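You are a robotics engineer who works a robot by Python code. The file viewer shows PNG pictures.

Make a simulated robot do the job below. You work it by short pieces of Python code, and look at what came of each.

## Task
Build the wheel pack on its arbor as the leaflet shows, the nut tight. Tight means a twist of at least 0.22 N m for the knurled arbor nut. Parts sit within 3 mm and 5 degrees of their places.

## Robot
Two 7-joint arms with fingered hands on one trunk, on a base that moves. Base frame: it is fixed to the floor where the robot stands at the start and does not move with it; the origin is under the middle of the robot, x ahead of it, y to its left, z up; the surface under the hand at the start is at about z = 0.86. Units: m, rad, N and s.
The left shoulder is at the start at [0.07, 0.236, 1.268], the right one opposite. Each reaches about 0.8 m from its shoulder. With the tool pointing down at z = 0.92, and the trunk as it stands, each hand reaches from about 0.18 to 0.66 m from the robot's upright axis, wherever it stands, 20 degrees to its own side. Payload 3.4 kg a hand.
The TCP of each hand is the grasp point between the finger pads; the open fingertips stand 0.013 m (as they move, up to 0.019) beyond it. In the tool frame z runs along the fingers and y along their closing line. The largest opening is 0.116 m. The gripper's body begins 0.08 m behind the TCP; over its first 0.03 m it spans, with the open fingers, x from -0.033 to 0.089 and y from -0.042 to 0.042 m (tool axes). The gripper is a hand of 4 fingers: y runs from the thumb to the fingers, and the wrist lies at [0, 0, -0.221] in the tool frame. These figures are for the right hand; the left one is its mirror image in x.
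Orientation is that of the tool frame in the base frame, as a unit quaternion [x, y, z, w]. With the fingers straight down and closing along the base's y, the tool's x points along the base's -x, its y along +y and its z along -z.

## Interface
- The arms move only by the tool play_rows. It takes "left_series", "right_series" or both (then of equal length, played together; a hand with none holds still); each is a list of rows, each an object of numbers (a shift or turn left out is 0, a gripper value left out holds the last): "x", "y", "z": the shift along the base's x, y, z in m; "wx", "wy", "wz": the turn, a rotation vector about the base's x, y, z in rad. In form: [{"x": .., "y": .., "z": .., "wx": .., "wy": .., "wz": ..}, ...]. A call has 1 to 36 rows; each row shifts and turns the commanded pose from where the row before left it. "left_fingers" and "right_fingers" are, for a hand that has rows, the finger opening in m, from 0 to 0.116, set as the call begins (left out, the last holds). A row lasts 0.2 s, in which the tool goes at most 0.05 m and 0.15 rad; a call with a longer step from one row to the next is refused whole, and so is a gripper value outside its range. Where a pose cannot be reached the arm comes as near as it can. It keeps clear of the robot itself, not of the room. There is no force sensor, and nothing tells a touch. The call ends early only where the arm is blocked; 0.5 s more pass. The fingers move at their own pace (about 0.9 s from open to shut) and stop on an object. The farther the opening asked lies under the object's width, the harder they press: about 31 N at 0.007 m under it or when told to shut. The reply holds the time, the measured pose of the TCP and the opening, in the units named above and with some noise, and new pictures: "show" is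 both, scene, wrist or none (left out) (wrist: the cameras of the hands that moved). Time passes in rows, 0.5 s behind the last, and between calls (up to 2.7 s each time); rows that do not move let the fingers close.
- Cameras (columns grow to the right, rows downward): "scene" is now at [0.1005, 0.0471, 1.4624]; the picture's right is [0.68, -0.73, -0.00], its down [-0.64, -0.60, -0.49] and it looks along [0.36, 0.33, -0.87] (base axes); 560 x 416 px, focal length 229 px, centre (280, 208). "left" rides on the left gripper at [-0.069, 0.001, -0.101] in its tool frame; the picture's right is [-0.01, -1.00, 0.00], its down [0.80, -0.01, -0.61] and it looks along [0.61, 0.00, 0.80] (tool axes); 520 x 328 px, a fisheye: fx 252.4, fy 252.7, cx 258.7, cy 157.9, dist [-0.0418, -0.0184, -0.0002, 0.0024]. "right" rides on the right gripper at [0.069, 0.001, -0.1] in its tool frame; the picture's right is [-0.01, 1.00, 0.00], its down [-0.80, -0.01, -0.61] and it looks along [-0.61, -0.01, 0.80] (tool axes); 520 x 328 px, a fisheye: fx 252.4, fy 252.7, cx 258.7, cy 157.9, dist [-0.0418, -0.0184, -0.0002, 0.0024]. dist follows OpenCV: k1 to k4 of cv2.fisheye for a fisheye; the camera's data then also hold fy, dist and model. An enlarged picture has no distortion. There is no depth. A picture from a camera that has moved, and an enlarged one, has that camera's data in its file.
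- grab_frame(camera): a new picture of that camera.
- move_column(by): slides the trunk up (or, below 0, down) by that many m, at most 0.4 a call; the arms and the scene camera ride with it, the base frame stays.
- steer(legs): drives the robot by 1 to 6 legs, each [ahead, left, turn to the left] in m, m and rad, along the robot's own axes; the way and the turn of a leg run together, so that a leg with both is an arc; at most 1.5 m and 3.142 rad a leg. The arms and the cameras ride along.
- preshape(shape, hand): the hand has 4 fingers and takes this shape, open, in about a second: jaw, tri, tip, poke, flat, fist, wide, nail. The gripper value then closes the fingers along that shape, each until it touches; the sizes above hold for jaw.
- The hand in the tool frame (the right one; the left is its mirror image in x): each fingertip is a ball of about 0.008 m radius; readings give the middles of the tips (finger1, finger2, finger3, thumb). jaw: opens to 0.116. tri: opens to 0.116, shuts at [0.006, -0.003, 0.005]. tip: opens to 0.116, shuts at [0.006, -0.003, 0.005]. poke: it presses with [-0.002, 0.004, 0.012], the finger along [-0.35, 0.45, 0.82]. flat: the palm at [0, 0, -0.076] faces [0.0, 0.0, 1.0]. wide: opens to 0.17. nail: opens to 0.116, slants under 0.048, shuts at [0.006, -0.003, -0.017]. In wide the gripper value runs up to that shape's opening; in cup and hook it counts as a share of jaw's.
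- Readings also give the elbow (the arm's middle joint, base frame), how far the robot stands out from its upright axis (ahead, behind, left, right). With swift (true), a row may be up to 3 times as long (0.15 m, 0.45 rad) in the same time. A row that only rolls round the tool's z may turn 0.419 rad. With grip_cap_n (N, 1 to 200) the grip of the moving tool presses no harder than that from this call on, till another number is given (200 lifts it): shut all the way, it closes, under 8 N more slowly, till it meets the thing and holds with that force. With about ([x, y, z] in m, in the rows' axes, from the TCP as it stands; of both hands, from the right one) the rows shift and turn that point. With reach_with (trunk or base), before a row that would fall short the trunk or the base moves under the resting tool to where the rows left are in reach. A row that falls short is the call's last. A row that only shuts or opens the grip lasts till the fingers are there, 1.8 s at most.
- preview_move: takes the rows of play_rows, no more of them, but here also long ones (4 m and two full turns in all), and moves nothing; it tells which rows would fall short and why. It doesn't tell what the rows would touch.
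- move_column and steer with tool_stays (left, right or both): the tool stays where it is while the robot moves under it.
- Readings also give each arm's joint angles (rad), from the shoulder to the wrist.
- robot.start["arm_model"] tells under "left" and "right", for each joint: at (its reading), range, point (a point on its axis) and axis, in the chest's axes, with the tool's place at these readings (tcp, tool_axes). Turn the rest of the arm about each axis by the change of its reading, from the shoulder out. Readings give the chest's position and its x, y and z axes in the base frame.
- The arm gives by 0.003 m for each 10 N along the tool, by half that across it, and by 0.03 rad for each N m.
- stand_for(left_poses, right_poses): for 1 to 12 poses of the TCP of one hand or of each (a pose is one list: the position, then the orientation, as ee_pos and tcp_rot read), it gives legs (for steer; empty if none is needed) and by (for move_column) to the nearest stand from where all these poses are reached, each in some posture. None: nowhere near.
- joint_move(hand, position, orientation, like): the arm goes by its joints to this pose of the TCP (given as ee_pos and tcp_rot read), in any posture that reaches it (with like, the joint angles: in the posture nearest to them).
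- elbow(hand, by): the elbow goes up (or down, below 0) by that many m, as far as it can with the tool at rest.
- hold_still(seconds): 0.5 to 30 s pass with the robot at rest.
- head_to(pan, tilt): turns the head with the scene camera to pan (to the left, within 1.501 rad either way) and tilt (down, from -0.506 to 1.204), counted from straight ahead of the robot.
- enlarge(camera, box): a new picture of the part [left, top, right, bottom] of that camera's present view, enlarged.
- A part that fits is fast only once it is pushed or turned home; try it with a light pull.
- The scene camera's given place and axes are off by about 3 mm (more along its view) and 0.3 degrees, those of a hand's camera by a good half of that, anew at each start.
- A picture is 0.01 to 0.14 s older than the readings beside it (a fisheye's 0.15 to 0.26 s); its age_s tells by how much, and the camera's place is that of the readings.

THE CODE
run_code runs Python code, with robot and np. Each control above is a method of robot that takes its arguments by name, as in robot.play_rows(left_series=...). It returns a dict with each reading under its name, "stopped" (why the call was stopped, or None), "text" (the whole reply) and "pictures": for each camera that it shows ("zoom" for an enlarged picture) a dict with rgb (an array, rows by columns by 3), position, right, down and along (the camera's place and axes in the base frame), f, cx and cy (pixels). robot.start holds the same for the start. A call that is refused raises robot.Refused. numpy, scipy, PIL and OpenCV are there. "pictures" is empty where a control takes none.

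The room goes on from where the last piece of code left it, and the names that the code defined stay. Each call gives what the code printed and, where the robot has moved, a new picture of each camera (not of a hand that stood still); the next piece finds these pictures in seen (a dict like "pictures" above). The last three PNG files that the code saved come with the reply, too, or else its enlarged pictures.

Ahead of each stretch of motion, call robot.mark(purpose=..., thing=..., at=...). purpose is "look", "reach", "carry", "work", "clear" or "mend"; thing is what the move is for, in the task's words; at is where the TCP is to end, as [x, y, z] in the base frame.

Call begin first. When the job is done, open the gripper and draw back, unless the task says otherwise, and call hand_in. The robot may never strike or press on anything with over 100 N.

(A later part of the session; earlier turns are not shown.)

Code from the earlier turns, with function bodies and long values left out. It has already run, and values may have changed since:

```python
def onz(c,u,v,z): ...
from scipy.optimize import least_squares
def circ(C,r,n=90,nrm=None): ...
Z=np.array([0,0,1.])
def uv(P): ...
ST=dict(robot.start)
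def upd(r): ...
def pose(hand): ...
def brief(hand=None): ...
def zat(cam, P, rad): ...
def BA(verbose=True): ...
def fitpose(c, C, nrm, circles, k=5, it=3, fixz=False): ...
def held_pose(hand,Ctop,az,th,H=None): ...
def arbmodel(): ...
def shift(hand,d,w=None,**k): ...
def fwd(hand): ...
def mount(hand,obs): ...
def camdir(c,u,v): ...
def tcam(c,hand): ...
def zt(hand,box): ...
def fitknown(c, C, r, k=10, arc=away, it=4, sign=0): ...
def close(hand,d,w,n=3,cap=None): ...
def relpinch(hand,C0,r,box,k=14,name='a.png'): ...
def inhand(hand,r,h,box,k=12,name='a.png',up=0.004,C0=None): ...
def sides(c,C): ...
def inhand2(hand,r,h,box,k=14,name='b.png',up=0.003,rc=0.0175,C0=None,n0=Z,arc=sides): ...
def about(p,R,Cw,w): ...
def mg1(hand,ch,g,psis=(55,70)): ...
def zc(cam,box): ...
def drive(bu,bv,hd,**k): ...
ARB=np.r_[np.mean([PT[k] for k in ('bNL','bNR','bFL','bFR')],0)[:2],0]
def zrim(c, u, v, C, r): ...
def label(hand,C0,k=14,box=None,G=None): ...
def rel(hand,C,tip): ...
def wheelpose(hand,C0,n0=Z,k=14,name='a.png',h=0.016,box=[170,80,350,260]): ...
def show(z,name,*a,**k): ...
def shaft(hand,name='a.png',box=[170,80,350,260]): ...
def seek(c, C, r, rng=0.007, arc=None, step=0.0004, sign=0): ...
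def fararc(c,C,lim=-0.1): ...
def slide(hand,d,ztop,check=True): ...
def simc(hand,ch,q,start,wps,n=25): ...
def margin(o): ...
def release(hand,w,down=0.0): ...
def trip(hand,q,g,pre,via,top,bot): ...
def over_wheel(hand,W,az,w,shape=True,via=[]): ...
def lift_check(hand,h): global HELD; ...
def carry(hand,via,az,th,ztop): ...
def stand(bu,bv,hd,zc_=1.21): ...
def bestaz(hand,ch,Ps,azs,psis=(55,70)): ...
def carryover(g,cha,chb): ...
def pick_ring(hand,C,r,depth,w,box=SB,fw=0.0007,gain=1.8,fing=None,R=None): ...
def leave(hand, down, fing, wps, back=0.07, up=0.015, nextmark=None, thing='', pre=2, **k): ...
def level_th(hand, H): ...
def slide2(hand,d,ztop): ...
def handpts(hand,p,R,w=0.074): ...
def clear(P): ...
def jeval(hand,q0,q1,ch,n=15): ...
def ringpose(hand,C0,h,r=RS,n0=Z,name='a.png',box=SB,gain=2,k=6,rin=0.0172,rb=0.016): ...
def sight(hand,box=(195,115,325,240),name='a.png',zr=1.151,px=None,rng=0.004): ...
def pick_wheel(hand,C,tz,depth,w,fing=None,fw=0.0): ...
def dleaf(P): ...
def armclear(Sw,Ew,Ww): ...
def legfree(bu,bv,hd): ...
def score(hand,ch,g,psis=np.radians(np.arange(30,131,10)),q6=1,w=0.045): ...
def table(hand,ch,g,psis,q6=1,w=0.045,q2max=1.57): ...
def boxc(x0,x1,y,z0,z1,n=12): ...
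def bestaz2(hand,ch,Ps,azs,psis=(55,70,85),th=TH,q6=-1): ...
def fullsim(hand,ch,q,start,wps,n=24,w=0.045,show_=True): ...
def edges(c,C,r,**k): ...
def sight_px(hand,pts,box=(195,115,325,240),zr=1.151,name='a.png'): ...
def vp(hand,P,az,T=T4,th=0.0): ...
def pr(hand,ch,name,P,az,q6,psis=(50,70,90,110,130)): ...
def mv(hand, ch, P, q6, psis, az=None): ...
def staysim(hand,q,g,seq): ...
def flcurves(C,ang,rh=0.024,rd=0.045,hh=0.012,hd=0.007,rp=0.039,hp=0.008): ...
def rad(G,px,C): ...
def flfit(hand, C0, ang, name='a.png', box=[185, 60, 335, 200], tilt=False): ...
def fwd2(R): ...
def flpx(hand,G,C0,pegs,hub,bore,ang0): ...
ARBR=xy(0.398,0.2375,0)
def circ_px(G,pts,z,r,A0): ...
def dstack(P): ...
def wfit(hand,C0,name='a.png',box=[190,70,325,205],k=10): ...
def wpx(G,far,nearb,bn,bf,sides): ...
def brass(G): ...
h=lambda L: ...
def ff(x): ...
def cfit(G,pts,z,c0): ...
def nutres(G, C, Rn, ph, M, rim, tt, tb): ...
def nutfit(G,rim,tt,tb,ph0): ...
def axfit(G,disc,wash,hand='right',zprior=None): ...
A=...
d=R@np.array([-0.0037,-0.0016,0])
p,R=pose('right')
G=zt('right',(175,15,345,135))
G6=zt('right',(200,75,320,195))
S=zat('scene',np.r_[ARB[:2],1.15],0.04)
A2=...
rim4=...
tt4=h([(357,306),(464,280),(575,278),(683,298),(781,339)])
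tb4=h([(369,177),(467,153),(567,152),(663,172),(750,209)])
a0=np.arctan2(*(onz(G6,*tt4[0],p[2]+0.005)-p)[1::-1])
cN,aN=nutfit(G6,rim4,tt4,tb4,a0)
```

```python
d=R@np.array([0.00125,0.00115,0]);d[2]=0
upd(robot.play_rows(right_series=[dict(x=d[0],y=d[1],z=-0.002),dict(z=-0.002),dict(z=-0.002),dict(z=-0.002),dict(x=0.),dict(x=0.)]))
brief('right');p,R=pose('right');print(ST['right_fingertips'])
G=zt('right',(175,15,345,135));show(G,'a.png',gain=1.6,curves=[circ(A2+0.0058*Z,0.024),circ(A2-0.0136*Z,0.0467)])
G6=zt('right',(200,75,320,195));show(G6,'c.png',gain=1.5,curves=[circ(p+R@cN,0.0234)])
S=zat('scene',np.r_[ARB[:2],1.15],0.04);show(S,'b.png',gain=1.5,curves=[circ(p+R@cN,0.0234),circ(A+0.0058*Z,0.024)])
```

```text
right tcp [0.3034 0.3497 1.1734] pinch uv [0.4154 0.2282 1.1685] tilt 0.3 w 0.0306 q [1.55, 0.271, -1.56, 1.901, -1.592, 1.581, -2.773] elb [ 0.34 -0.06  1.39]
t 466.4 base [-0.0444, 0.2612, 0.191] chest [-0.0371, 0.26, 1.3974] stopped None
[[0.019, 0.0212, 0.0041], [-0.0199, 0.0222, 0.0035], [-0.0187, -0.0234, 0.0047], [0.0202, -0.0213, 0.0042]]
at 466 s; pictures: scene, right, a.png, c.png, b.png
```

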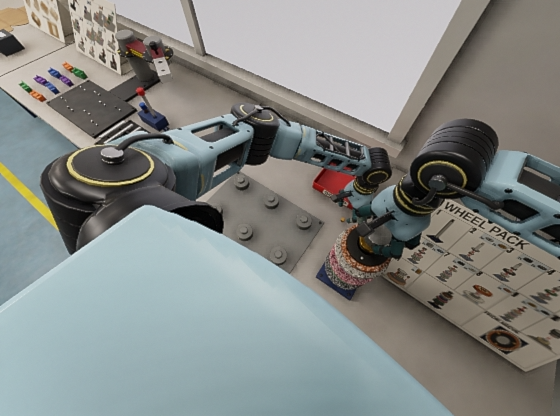

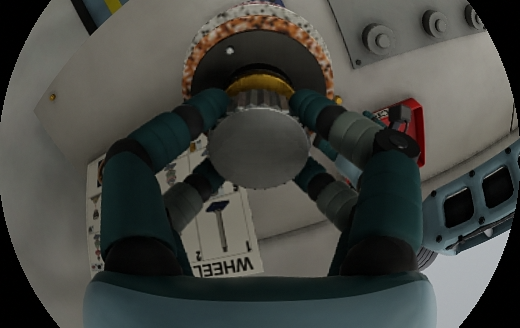

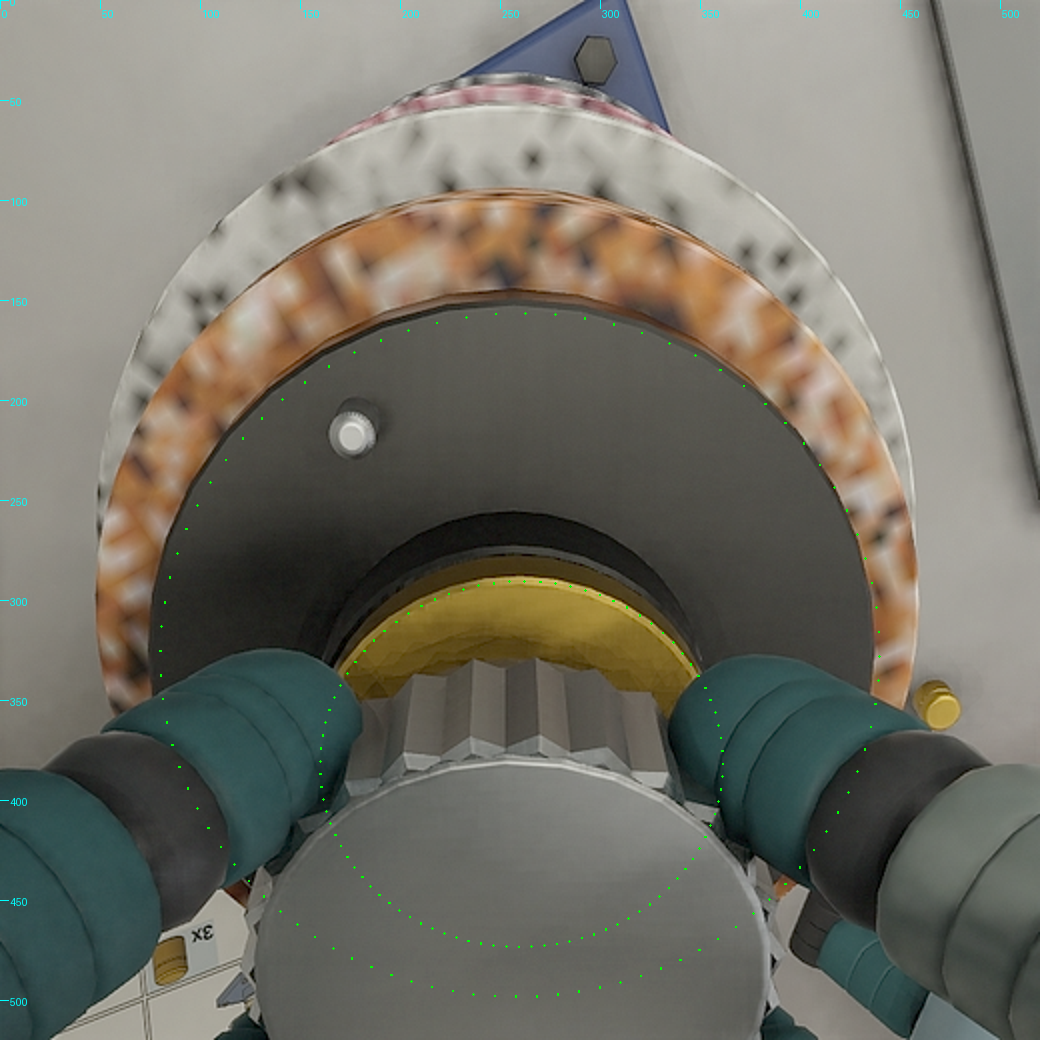

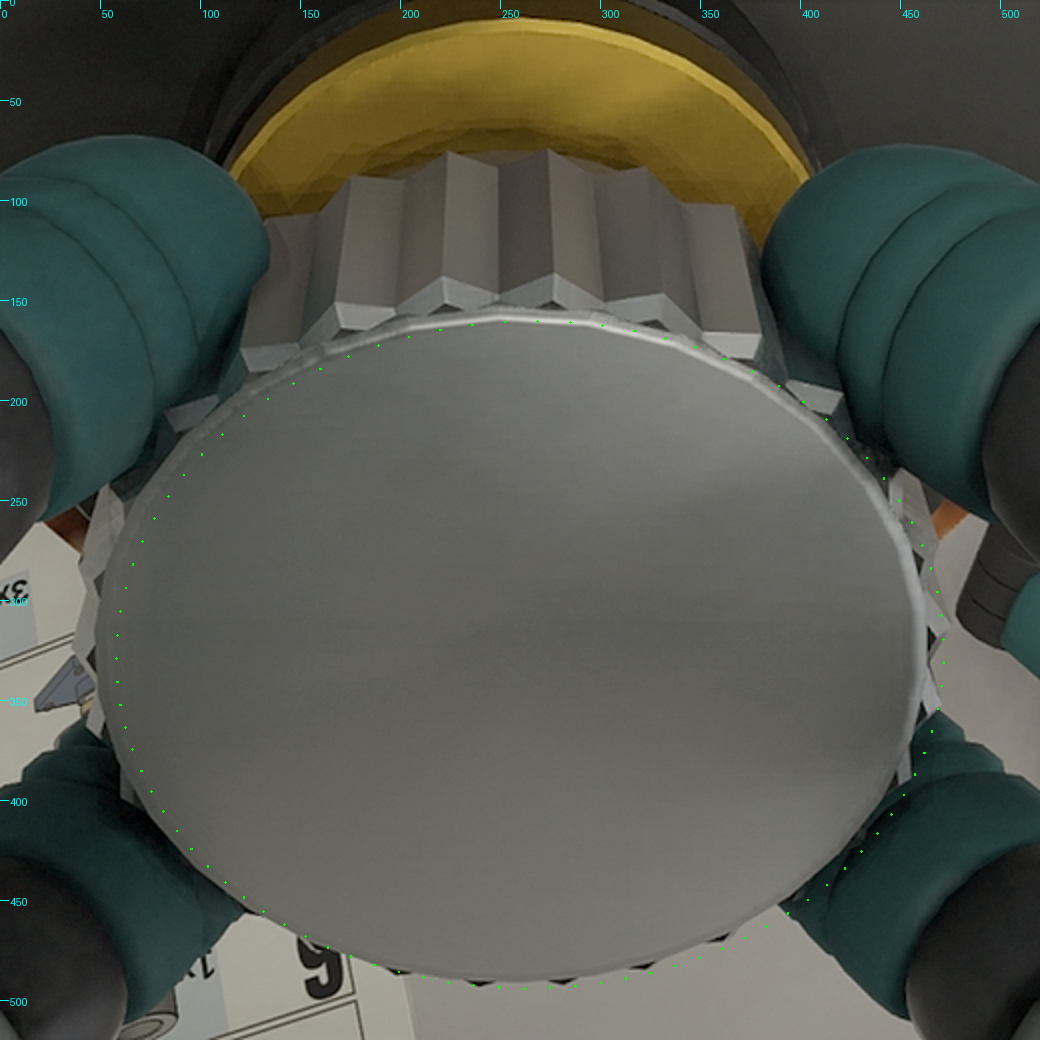

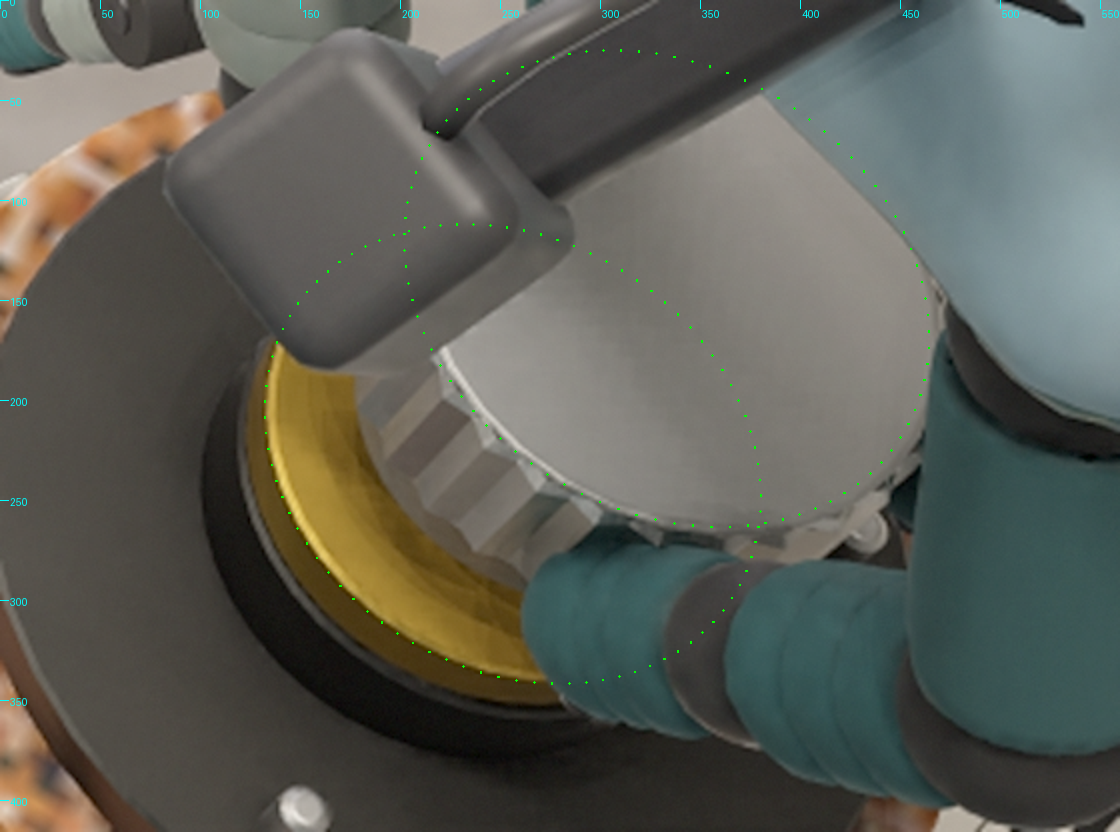

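```python
A3=axfit(G,h([(515,306),(380,327),(270,395),(190,505),(152,640),(650,330),(760,402),(840,510),(873,640)]),h([(520,577),(430,597),(360,652),(610,597),(685,655)]))
rim4=h([(510,308),(365,333),(235,408),(132,520),(95,660),(135,800),(255,908),(390,965),(515,981),(650,962),(778,903),(888,790),(928,650),(892,510),(805,403),(675,335)])
tt4=h([(336,302),(444,275),(555,273),(664,293),(761,333)]);tb4=h([(350,177),(448,151),(548,148),(645,167),(733,204)])
cN,aN=nutfit(G6,rim4,tt4,tb4,a0)
print('nut top above hub top',((p+R@cN)-A3)[2])
rw=[dict(wz=-0.41,z=-0.0001)]*14
print(robot.preview_move(right_series=rw)['text'])
```

```text
hub top [0.3992 0.236  1.1299] tool [-0.9  0.1 43.5] [ 0.1  0.5  0.3 -0.2  0.2  0.2 -0.2 -0.4 -0.2 -0.  -0.3 -0.6  0.1  0.3]
top [-0.2 -0.2 -6.3] axis [-0.004  0.008 -1.   ] bottom [-0.  -0.4 22.7] 2.5
nut top above hub top 0.04978124560238251
every row is in reach
right fingertips at the last pose, as now bent (base frame): [[0.278, 0.362, 1.165], [0.312, 0.378, 1.165], [0.331, 0.337, 1.165], [0.295, 0.323, 1.165]]
at 466 s; pictures: scene
```

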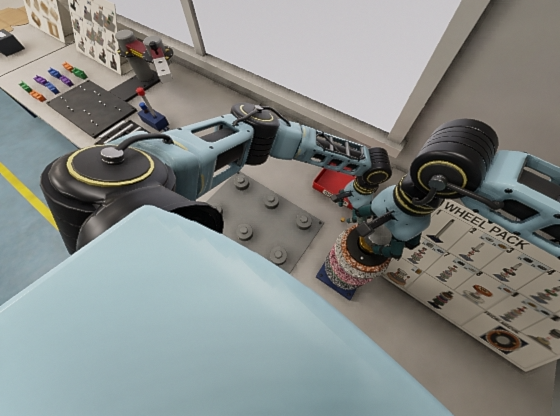

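```python
S=zc('scene',(505,285,560,345));show(S,'b.png',gain=1.4)
S=zc('scene',(420,285,535,370));show(S,'c.png',gain=1.4)
```

```text
at 466 s; pictures: b.png, c.png
```

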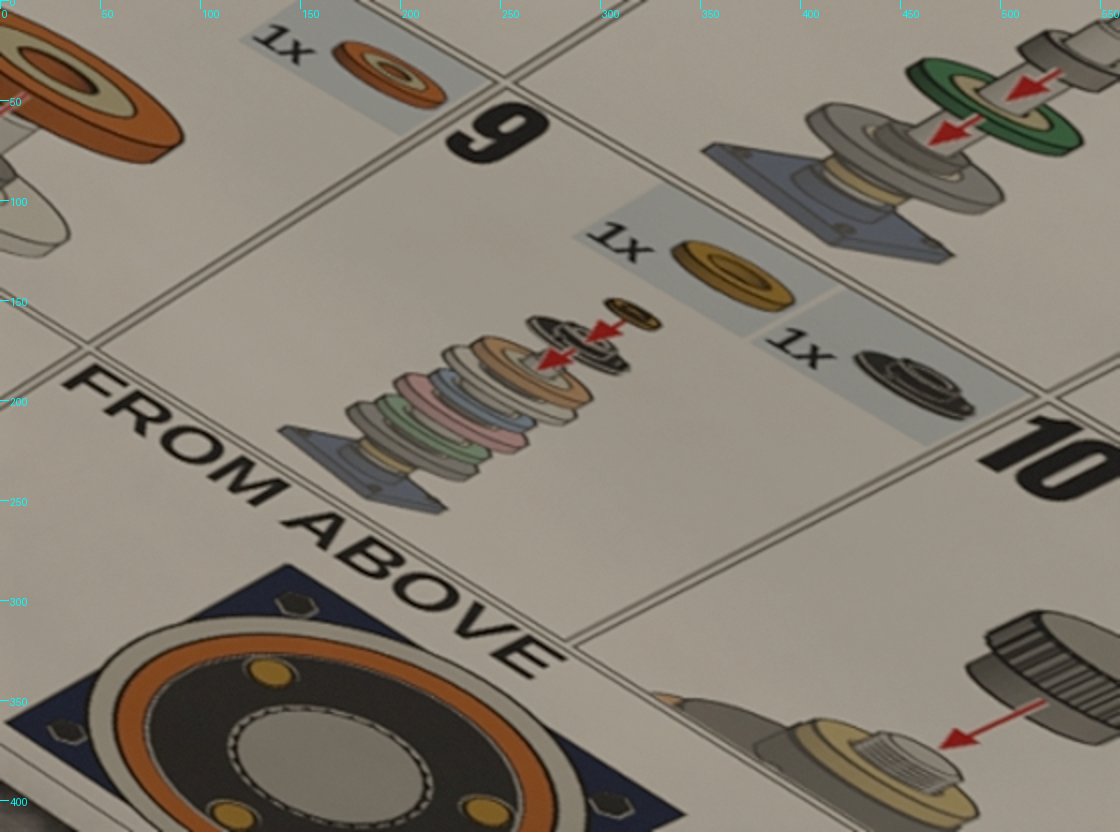

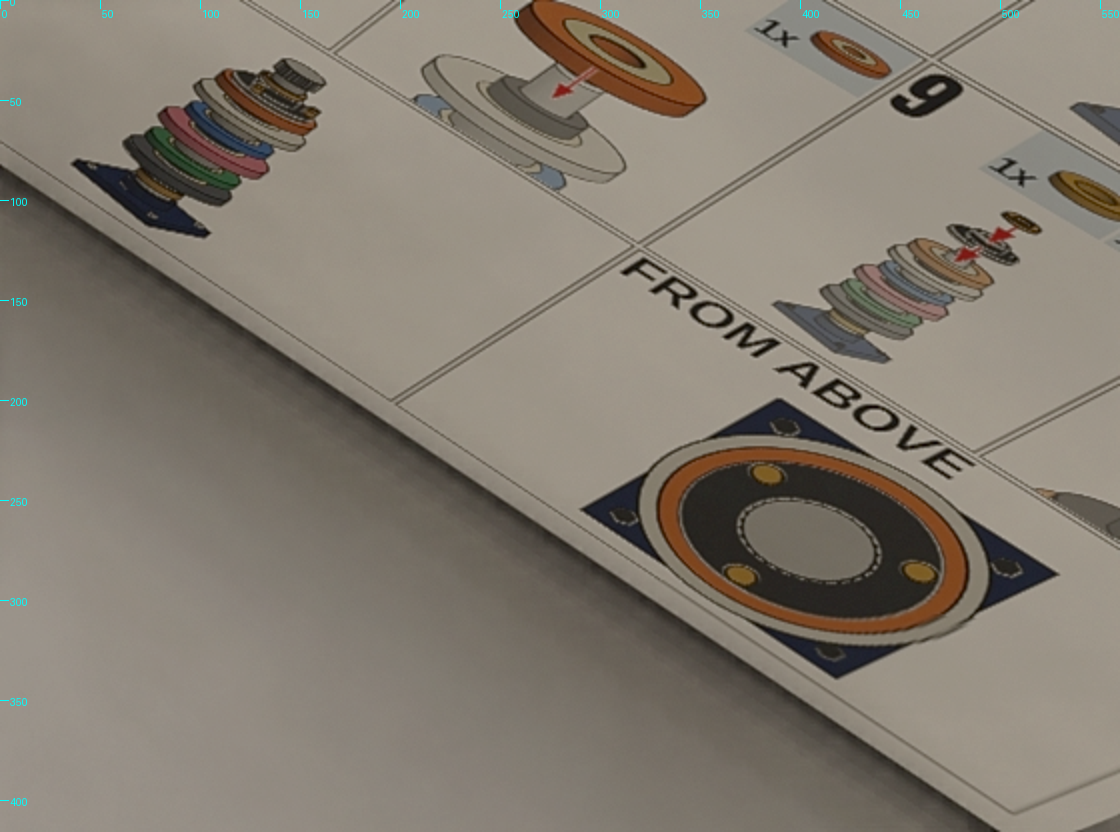

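```python
robot.mark(purpose='work',thing='knurled arbor nut',at=(p-0.013*Z).tolist())
def roll(angs,dz=0.0,hold=0,**k):
    rw=[dict(wz=-float(a),z=-float(dz*a/6.283)) for a in angs]+[dict(x=0.)]*hold
    return upd(robot.play_rows(right_series=rw,**k))
try: r=roll([0.15,0.25,0.3,0.35,0.35,0.25],dz=0.0015,hold=1)
except robot.Refused as e: print('refused',e)
brief('right');p,R=pose('right');print(ST['right_fingertips'],ST["right joints allow a turn about the tool's z of"])
G=zt('right',(175,15,345,135));show(G,'a.png',gain=1.6,curves=[circ(A3+0.0058*Z,0.024),circ(A3-0.0136*Z,0.0467)])
G6=zt('right',(200,75,320,195));show(G6,'c.png',gain=1.5,curves=[circ(p+R@cN,0.0234)])
```

```text
right tcp [0.3039 0.3492 1.1727] pinch uv [0.3891 0.2191 1.1677] tilt 0.3 w 0.0306 q [1.532, 0.267, -1.546, 1.901, -1.607, 1.597, -1.121] elb [ 0.35 -0.07  1.39]
t 468.5 base [-0.0444, 0.2612, 0.191] chest [-0.0369, 0.2597, 1.3974] stopped None
[[0.019, 0.0212, 0.0041], [-0.0199, 0.0222, 0.0035], [-0.0187, -0.0234, 0.0047], [0.0202, -0.0213, 0.0042]] [4.189, -1.745]
at 469 s; pictures: scene, right, a.png, c.png
```

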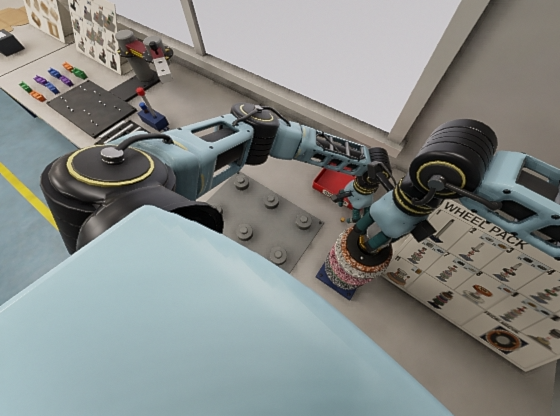

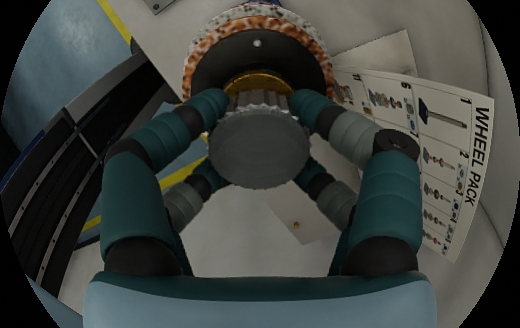

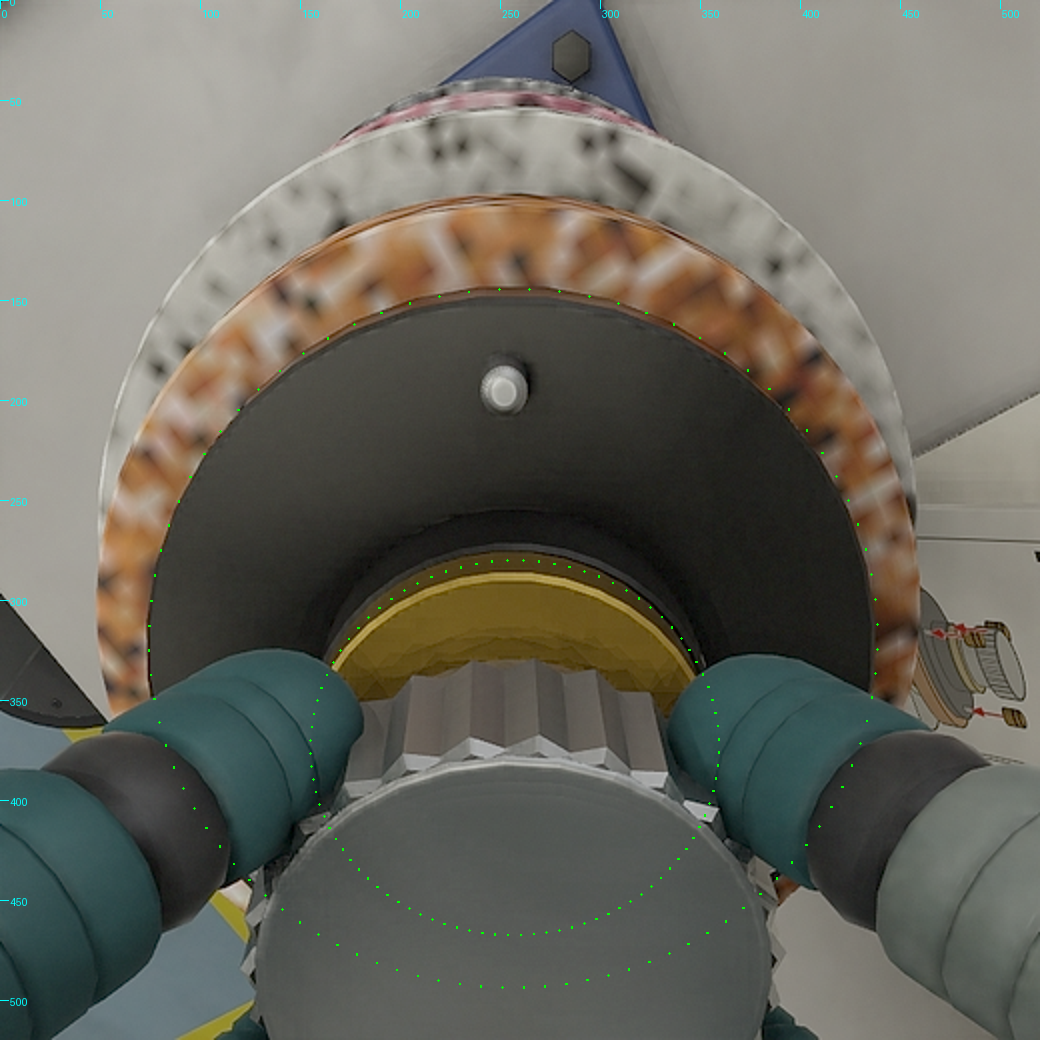

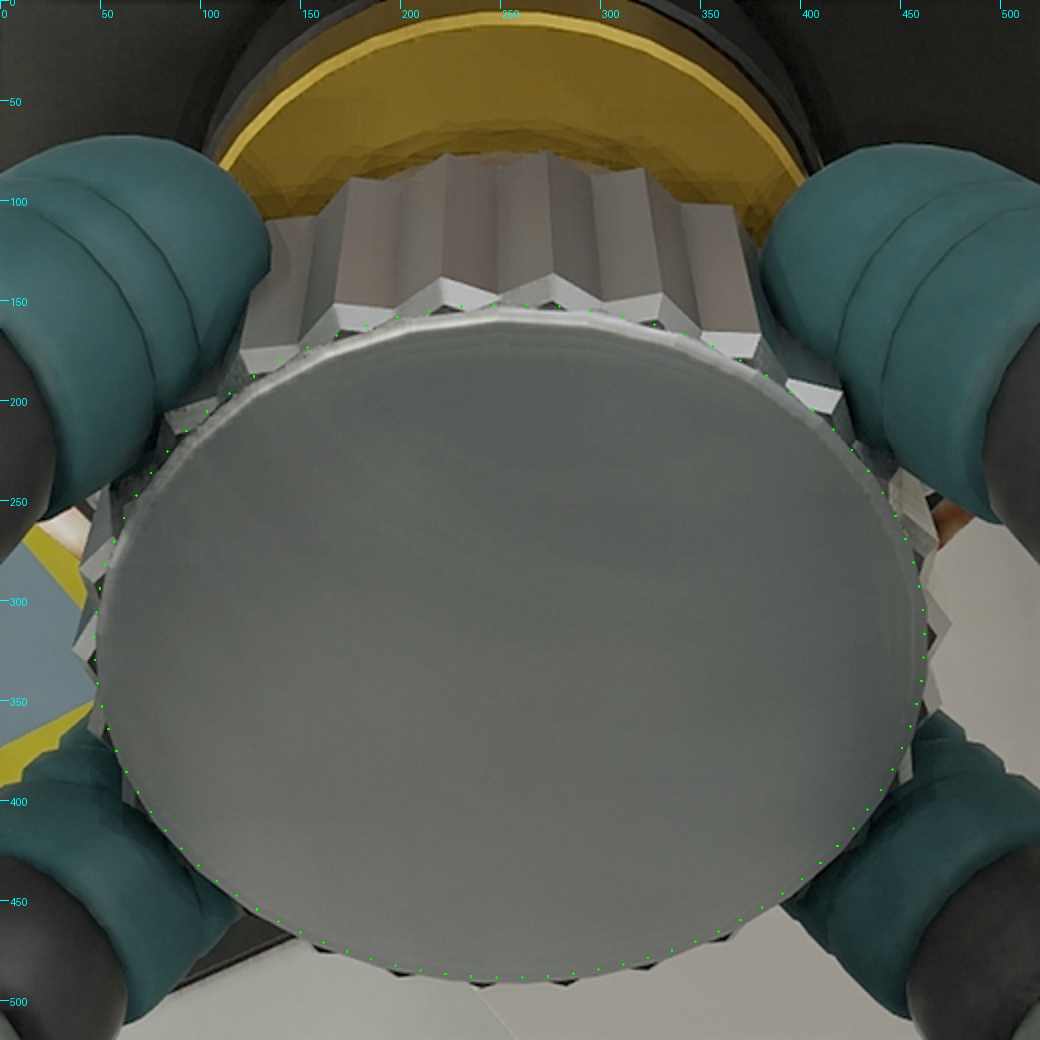

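```python
r=roll([0.25]+[0.4]*9+[0.2],dz=0.002,hold=1)
brief('right');p,R=pose('right');print(ST['right_fingertips'],ST["right joints allow a turn about the tool's z of"])
G=zt('right',(175,15,345,135));show(G,'a.png',gain=1.6,curves=[circ(A3+0.0058*Z,0.024),circ(A3-0.0136*Z,0.0467)])
G6=zt('right',(200,75,320,195));show(G6,'c.png',gain=1.5,curves=[circ(p+R@cN,0.0234)])
S=zat('scene',np.r_[ARB[:2],1.15],0.04);show(S,'b.png',gain=1.5,curves=[circ(p+R@cN,0.0234),circ(A+0.0058*Z,0.024)])
```

```text
right tcp [0.3025 0.3484 1.1721] pinch uv [0.4157 0.238  1.1671] tilt 0.1 w 0.0307 q [1.454, 0.262, -1.484, 1.897, -1.662, 1.662, 2.923] elb [ 0.34 -0.06  1.37]
t 471.6 base [-0.0443, 0.2612, 0.191] chest [-0.0382, 0.2597, 1.3994] stopped None
[[0.019, 0.0212, 0.0041], [-0.0199, 0.0222, 0.0035], [-0.0187, -0.0234, 0.0047], [0.0187, -0.0217, 0.0039]] [0.0, -5.76]
at 472 s; pictures: scene, right, a.png, c.png, b.png
```

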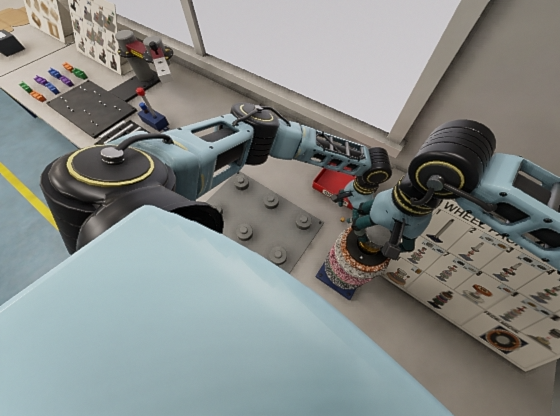

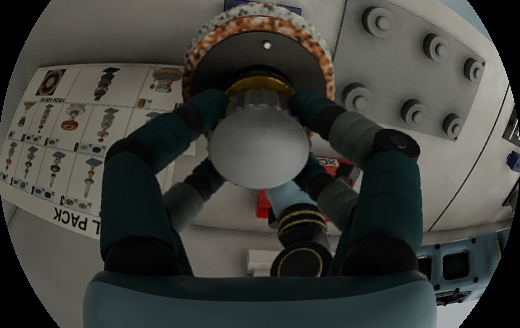

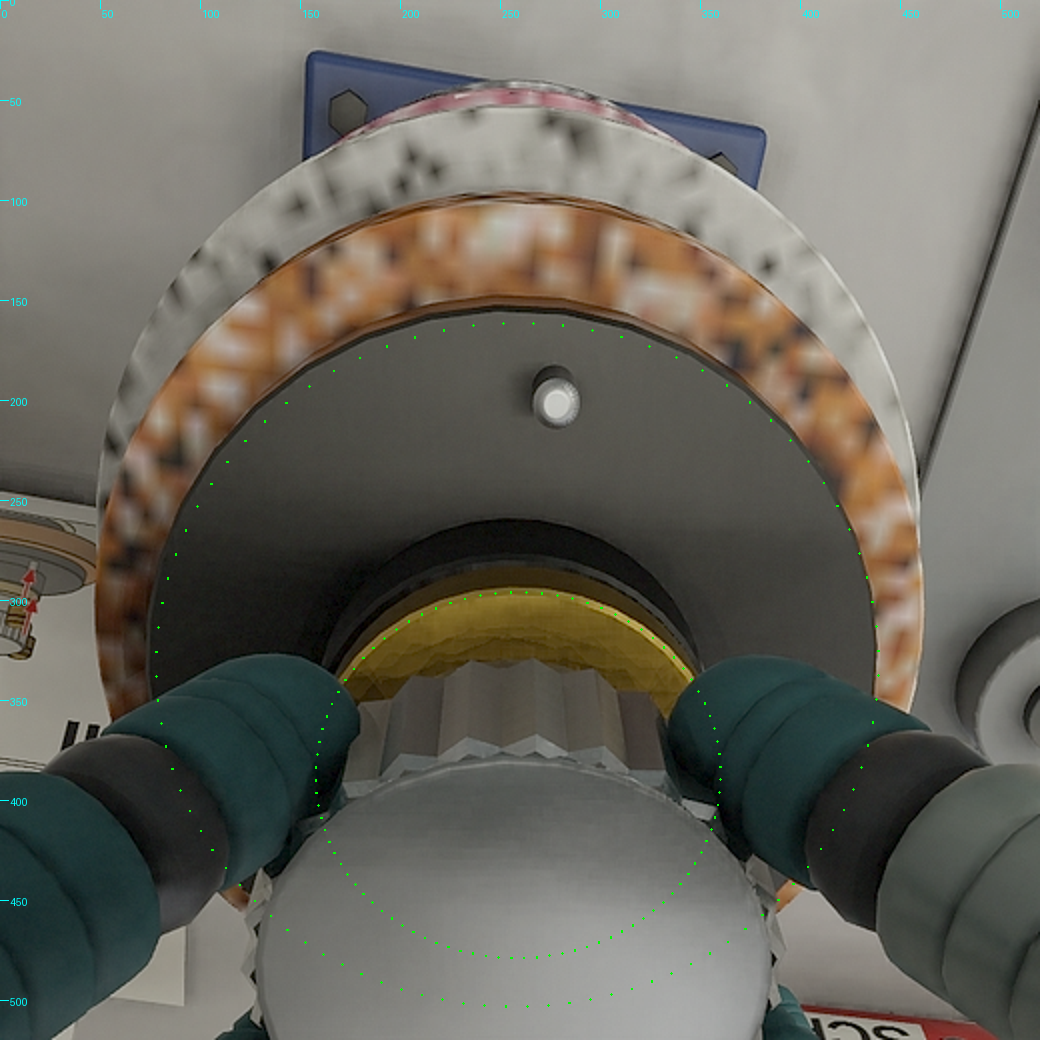

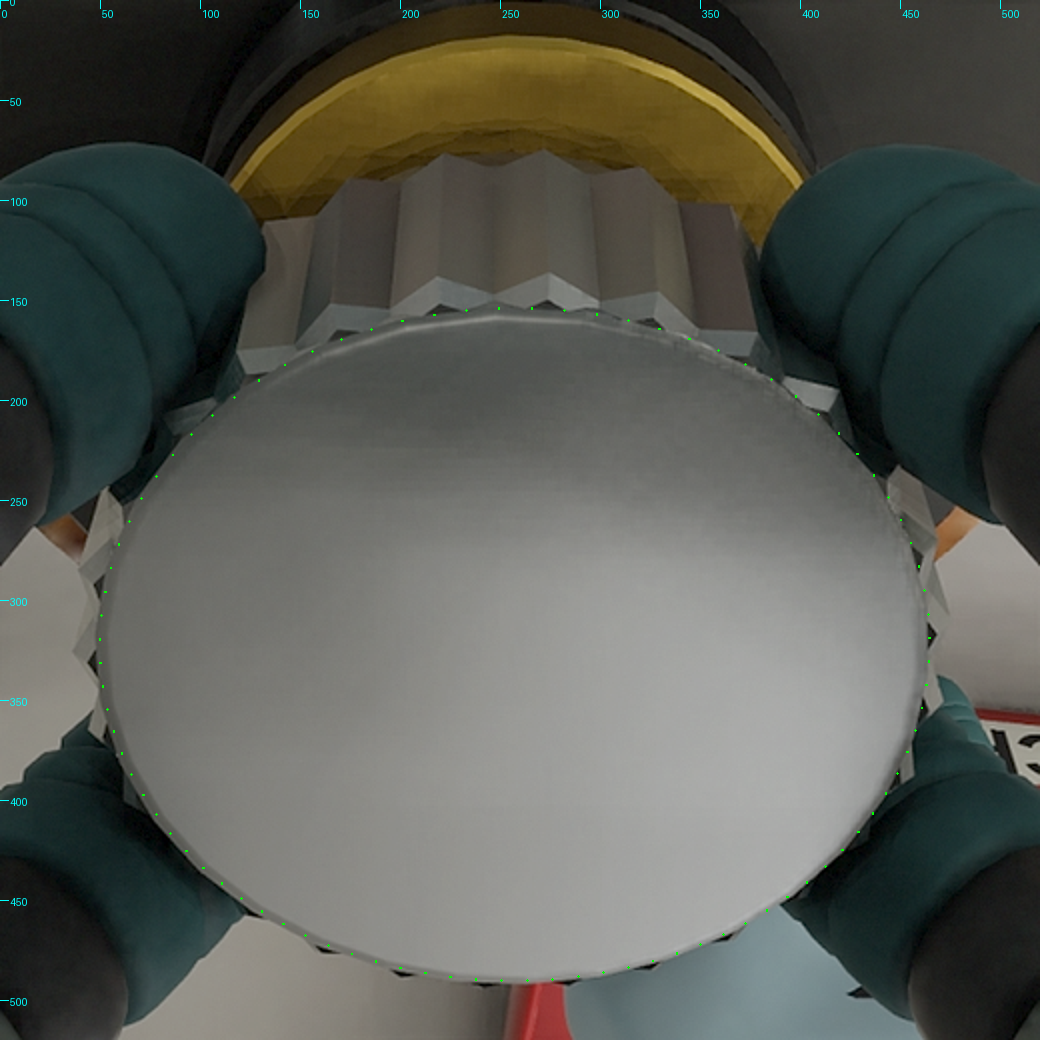

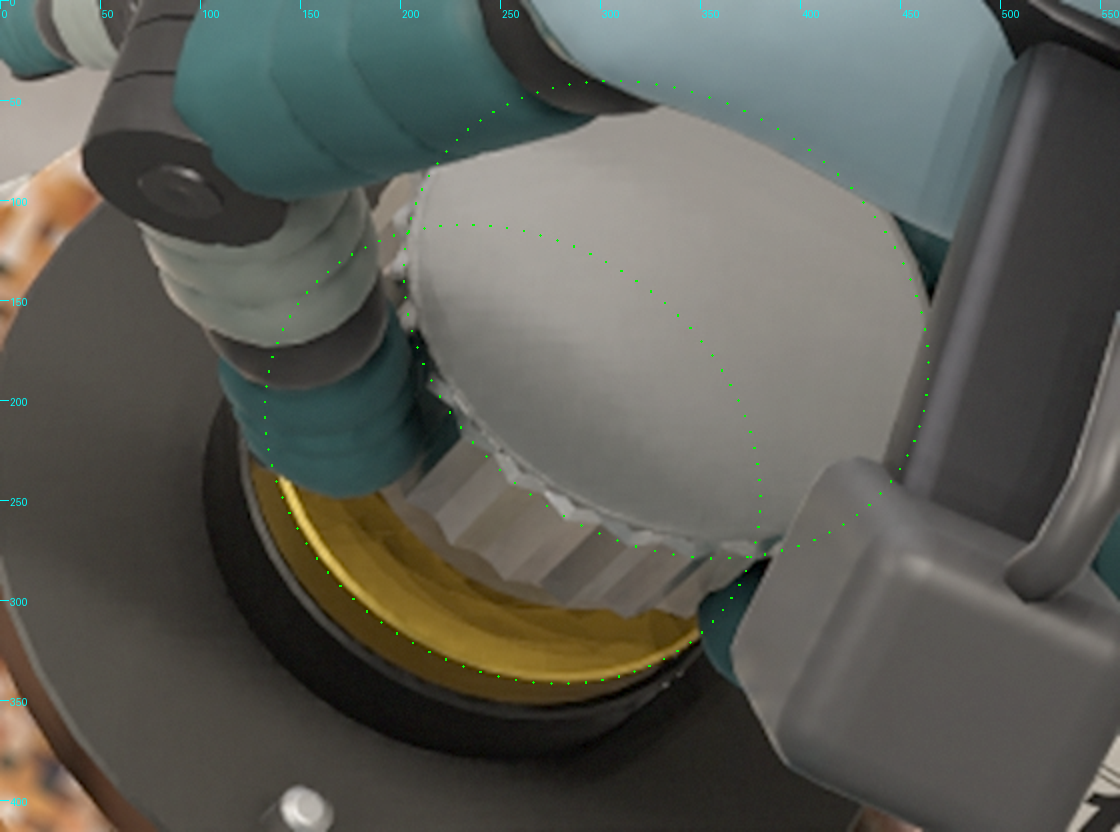

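```python
A4=axfit(G,h([(520,312),(380,333),(270,400),(190,505),(151,640),(650,334),(760,405),(842,512),(875,640)]),h([(520,587),(430,607),(360,660),(610,607),(685,662)]))
print('nut top above hub top',((p+R@cN)-A4)[2])
print(robot.preview_move(right_series=[dict(x=0.)])['text'])
# scene-camera measure of the nut top, constrained to the arbor's axis
def scene_nut(S,rimN,rimW):
    s=least_squares(lambda x:[rad(S,q,np.r_[x,1.1365])-0.024 for q in rimW],A[:2]);ax=s.x
    s2=least_squares(lambda z:[rad(S,q,np.r_[ax,z[0]])-0.0234 for q in rimN],[1.17]);print('nut top over washer top %.1f'%((s2.x[0]-1.1372)*1e3),(s2.fun*1e3).round(1),(s.fun*1e3).round(1));return s2.x[0]
scene_nut(S,h([(412,240),(422,330),(470,420),(560,495),(660,535),(750,545),(920,275)]),h([(280,482),(330,570),(410,640),(500,677),(580,682),(660,660)]))
```

```text
hub top [0.3982 0.2355 1.1309] tool [-1.3 -0.1 41.2] [ 0.2  0.5  0.3 -0.1 -0.   0.4 -0.1 -0.3 -0.5 -0.1 -0.4 -0.7 -0.1  0.3]
nut top above hub top 0.047461259443444925
every row is in reach
right fingertips at the last pose, as now bent (base frame): [[0.278, 0.361, 1.165], [0.311, 0.379, 1.165], [0.331, 0.338, 1.164], [0.297, 0.323, 1.165]]
nut top over washer top 39.0 [-0.7 -0.3  0.1  0.2  0.5  1.   0.7] [-0.  -0.1  0.1  0.1 -0.  -0.1]
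at 472 s; pictures: scene
```

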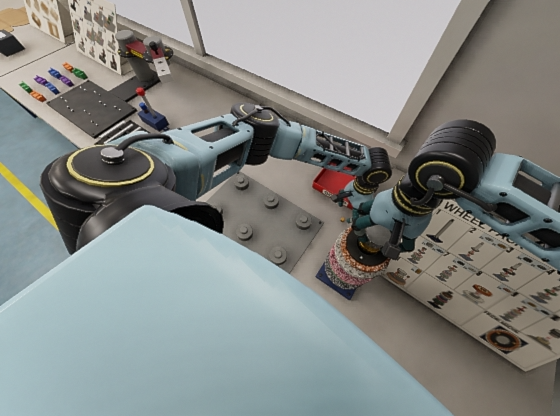

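```python
PITCH=0.0025
STROKE=[0.22]+[0.405]*13+[0.17]
def back(angs=STROKE,up=0.0):
    rw=[dict(x=0.)]+[dict(wz=float(a),z=up/len(angs)) for a in angs]
    return upd(robot.play_rows(right_series=rw,right_fingers=0.05))
def fwdstroke(angs=STROKE,cap=None,hold=0,w=0.018):
    rw=[dict(x=0.)]+[dict(wz=-float(a),z=-float(PITCH*a/6.283)) for a in angs]+[dict(x=0.)]*hold
    k={} if cap is None else dict(grip_cap_n=cap)
    return upd(robot.play_rows(right_series=rw,right_fingers=w,**k))
r=back(up=0.0015);brief('right');print(ST['right_fingertips'],ST["right joints allow a turn about the tool's z of"]);p,R=pose('right')
G6=zt('right',(180,55,340,215));show(G6,'c.png',gain=1.5,curves=[circ(p+R@cN,0.0234)])
S=zat('scene',np.r_[ARB[:2],1.15],0.04);show(S,'b.png',gain=1.5)
```

```text
right tcp [0.3039 0.3498 1.1696] pinch uv [0.4155 0.2273 1.1645] tilt 0.4 w 0.0506 q [1.55, 0.274, -1.567, 1.904, -1.592, 1.569, -2.724] elb [ 0.35 -0.06  1.39]
t 476.1 base [-0.0443, 0.2612, 0.191] chest [-0.0345, 0.2603, 1.3977] stopped None
[[0.0182, 0.0329, 0.0041], [-0.0192, 0.0331, 0.004], [-0.0186, -0.0325, 0.0038], [0.0191, -0.0335, 0.004]] [5.76, -0.175]
at 476 s; pictures: scene, right, c.png, b.png
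```

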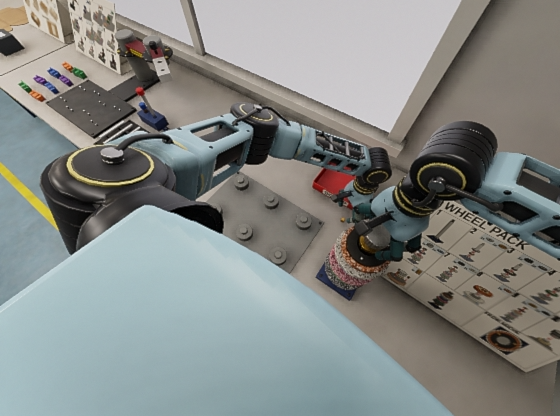

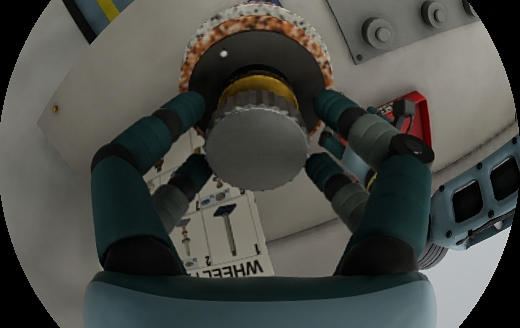

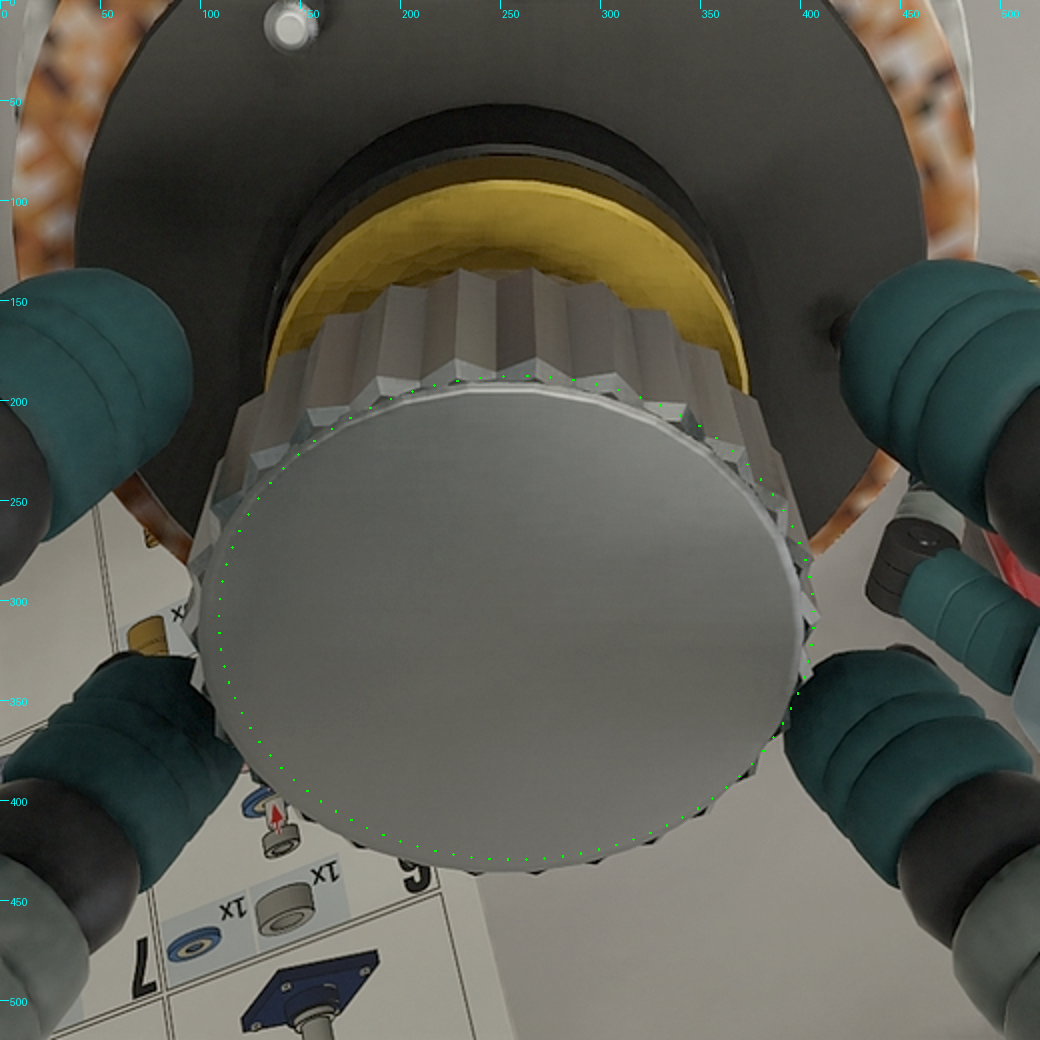

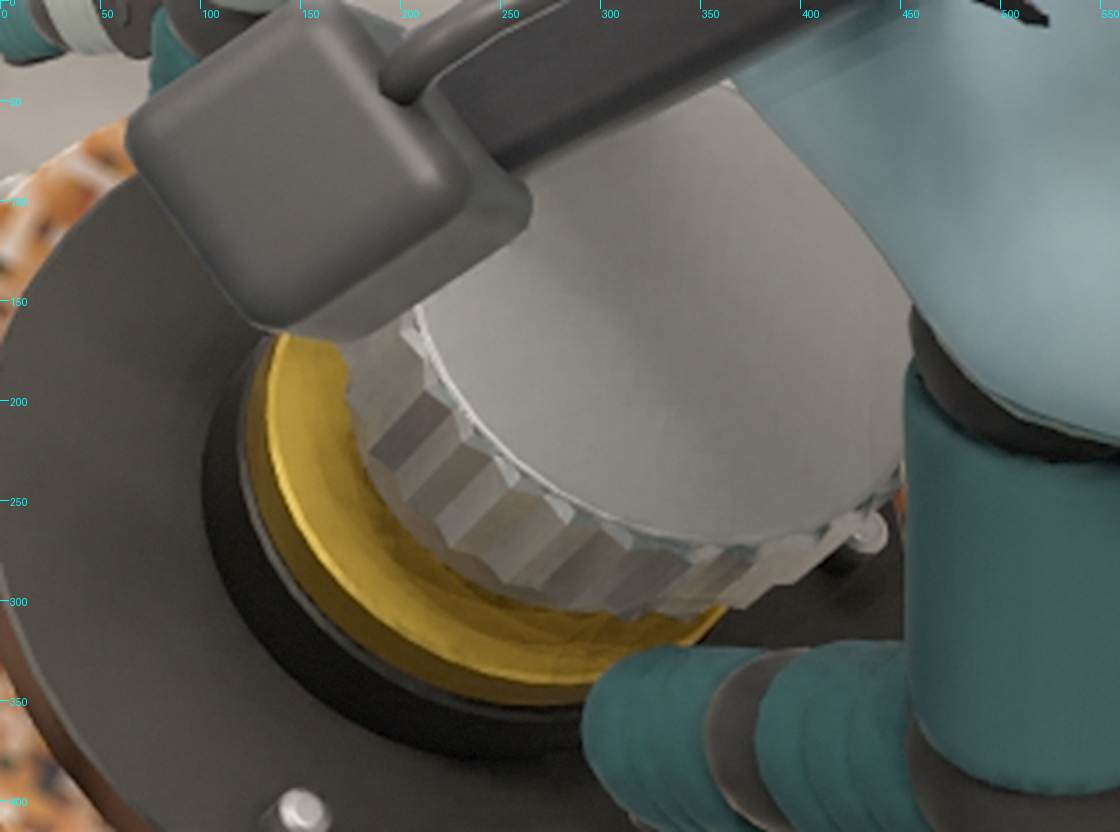

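```python
def fwdstroke(angs=STROKE,cap=None,hold=0,w=0.018,d=(0,0,0)):
    rw=[dict(x=float(d[0]),y=float(d[1]),z=float(d[2]))]+([dict(x=0.)] if any(d) else [])+[dict(wz=-float(a),z=-float(PITCH*a/6.283)) for a in angs]+[dict(x=0.)]*hold
    k={} if cap is None else dict(grip_cap_n=cap)
    return upd(robot.play_rows(right_series=rw,right_fingers=w,**k))
d=R@np.array([0,-0.001,0]);d[2]=0.0005
r=fwdstroke(d=d,hold=1);brief('right');print(ST['right_fingertips'],ST["right joints allow a turn about the tool's z of"]);p,R=pose('right')
G=zt('right',(175,15,345,135));show(G,'a.png',gain=1.6,curves=[circ(A3+0.0058*Z,0.024),circ(A3-0.0136*Z,0.0467)])
G6=zt('right',(200,75,320,195));show(G6,'c.png',gain=1.5,curves=[circ(p+R@cN,0.0234)])
S=zat('scene',np.r_[ARB[:2],1.15],0.04);show(S,'b.png',gain=1.5)
```

```text
right tcp [0.3038 0.3506 1.168 ] pinch uv [0.4176 0.2397 1.163 ] tilt 0.3 w 0.0324 q [1.461, 0.274, -1.496, 1.909, -1.656, 1.642, 2.925] elb [ 0.34 -0.07  1.37]
t 480.4 base [-0.0443, 0.2612, 0.191] chest [-0.035, 0.2604, 1.3969] stopped None
[[0.0189, 0.0224, 0.0036], [-0.0186, 0.0217, 0.0043], [-0.02, -0.0222, 0.0038], [0.0204, -0.0221, 0.0037]] [0.0, -5.934]
at 480 s; pictures: scene, right, a.png, c.png, b.png
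```

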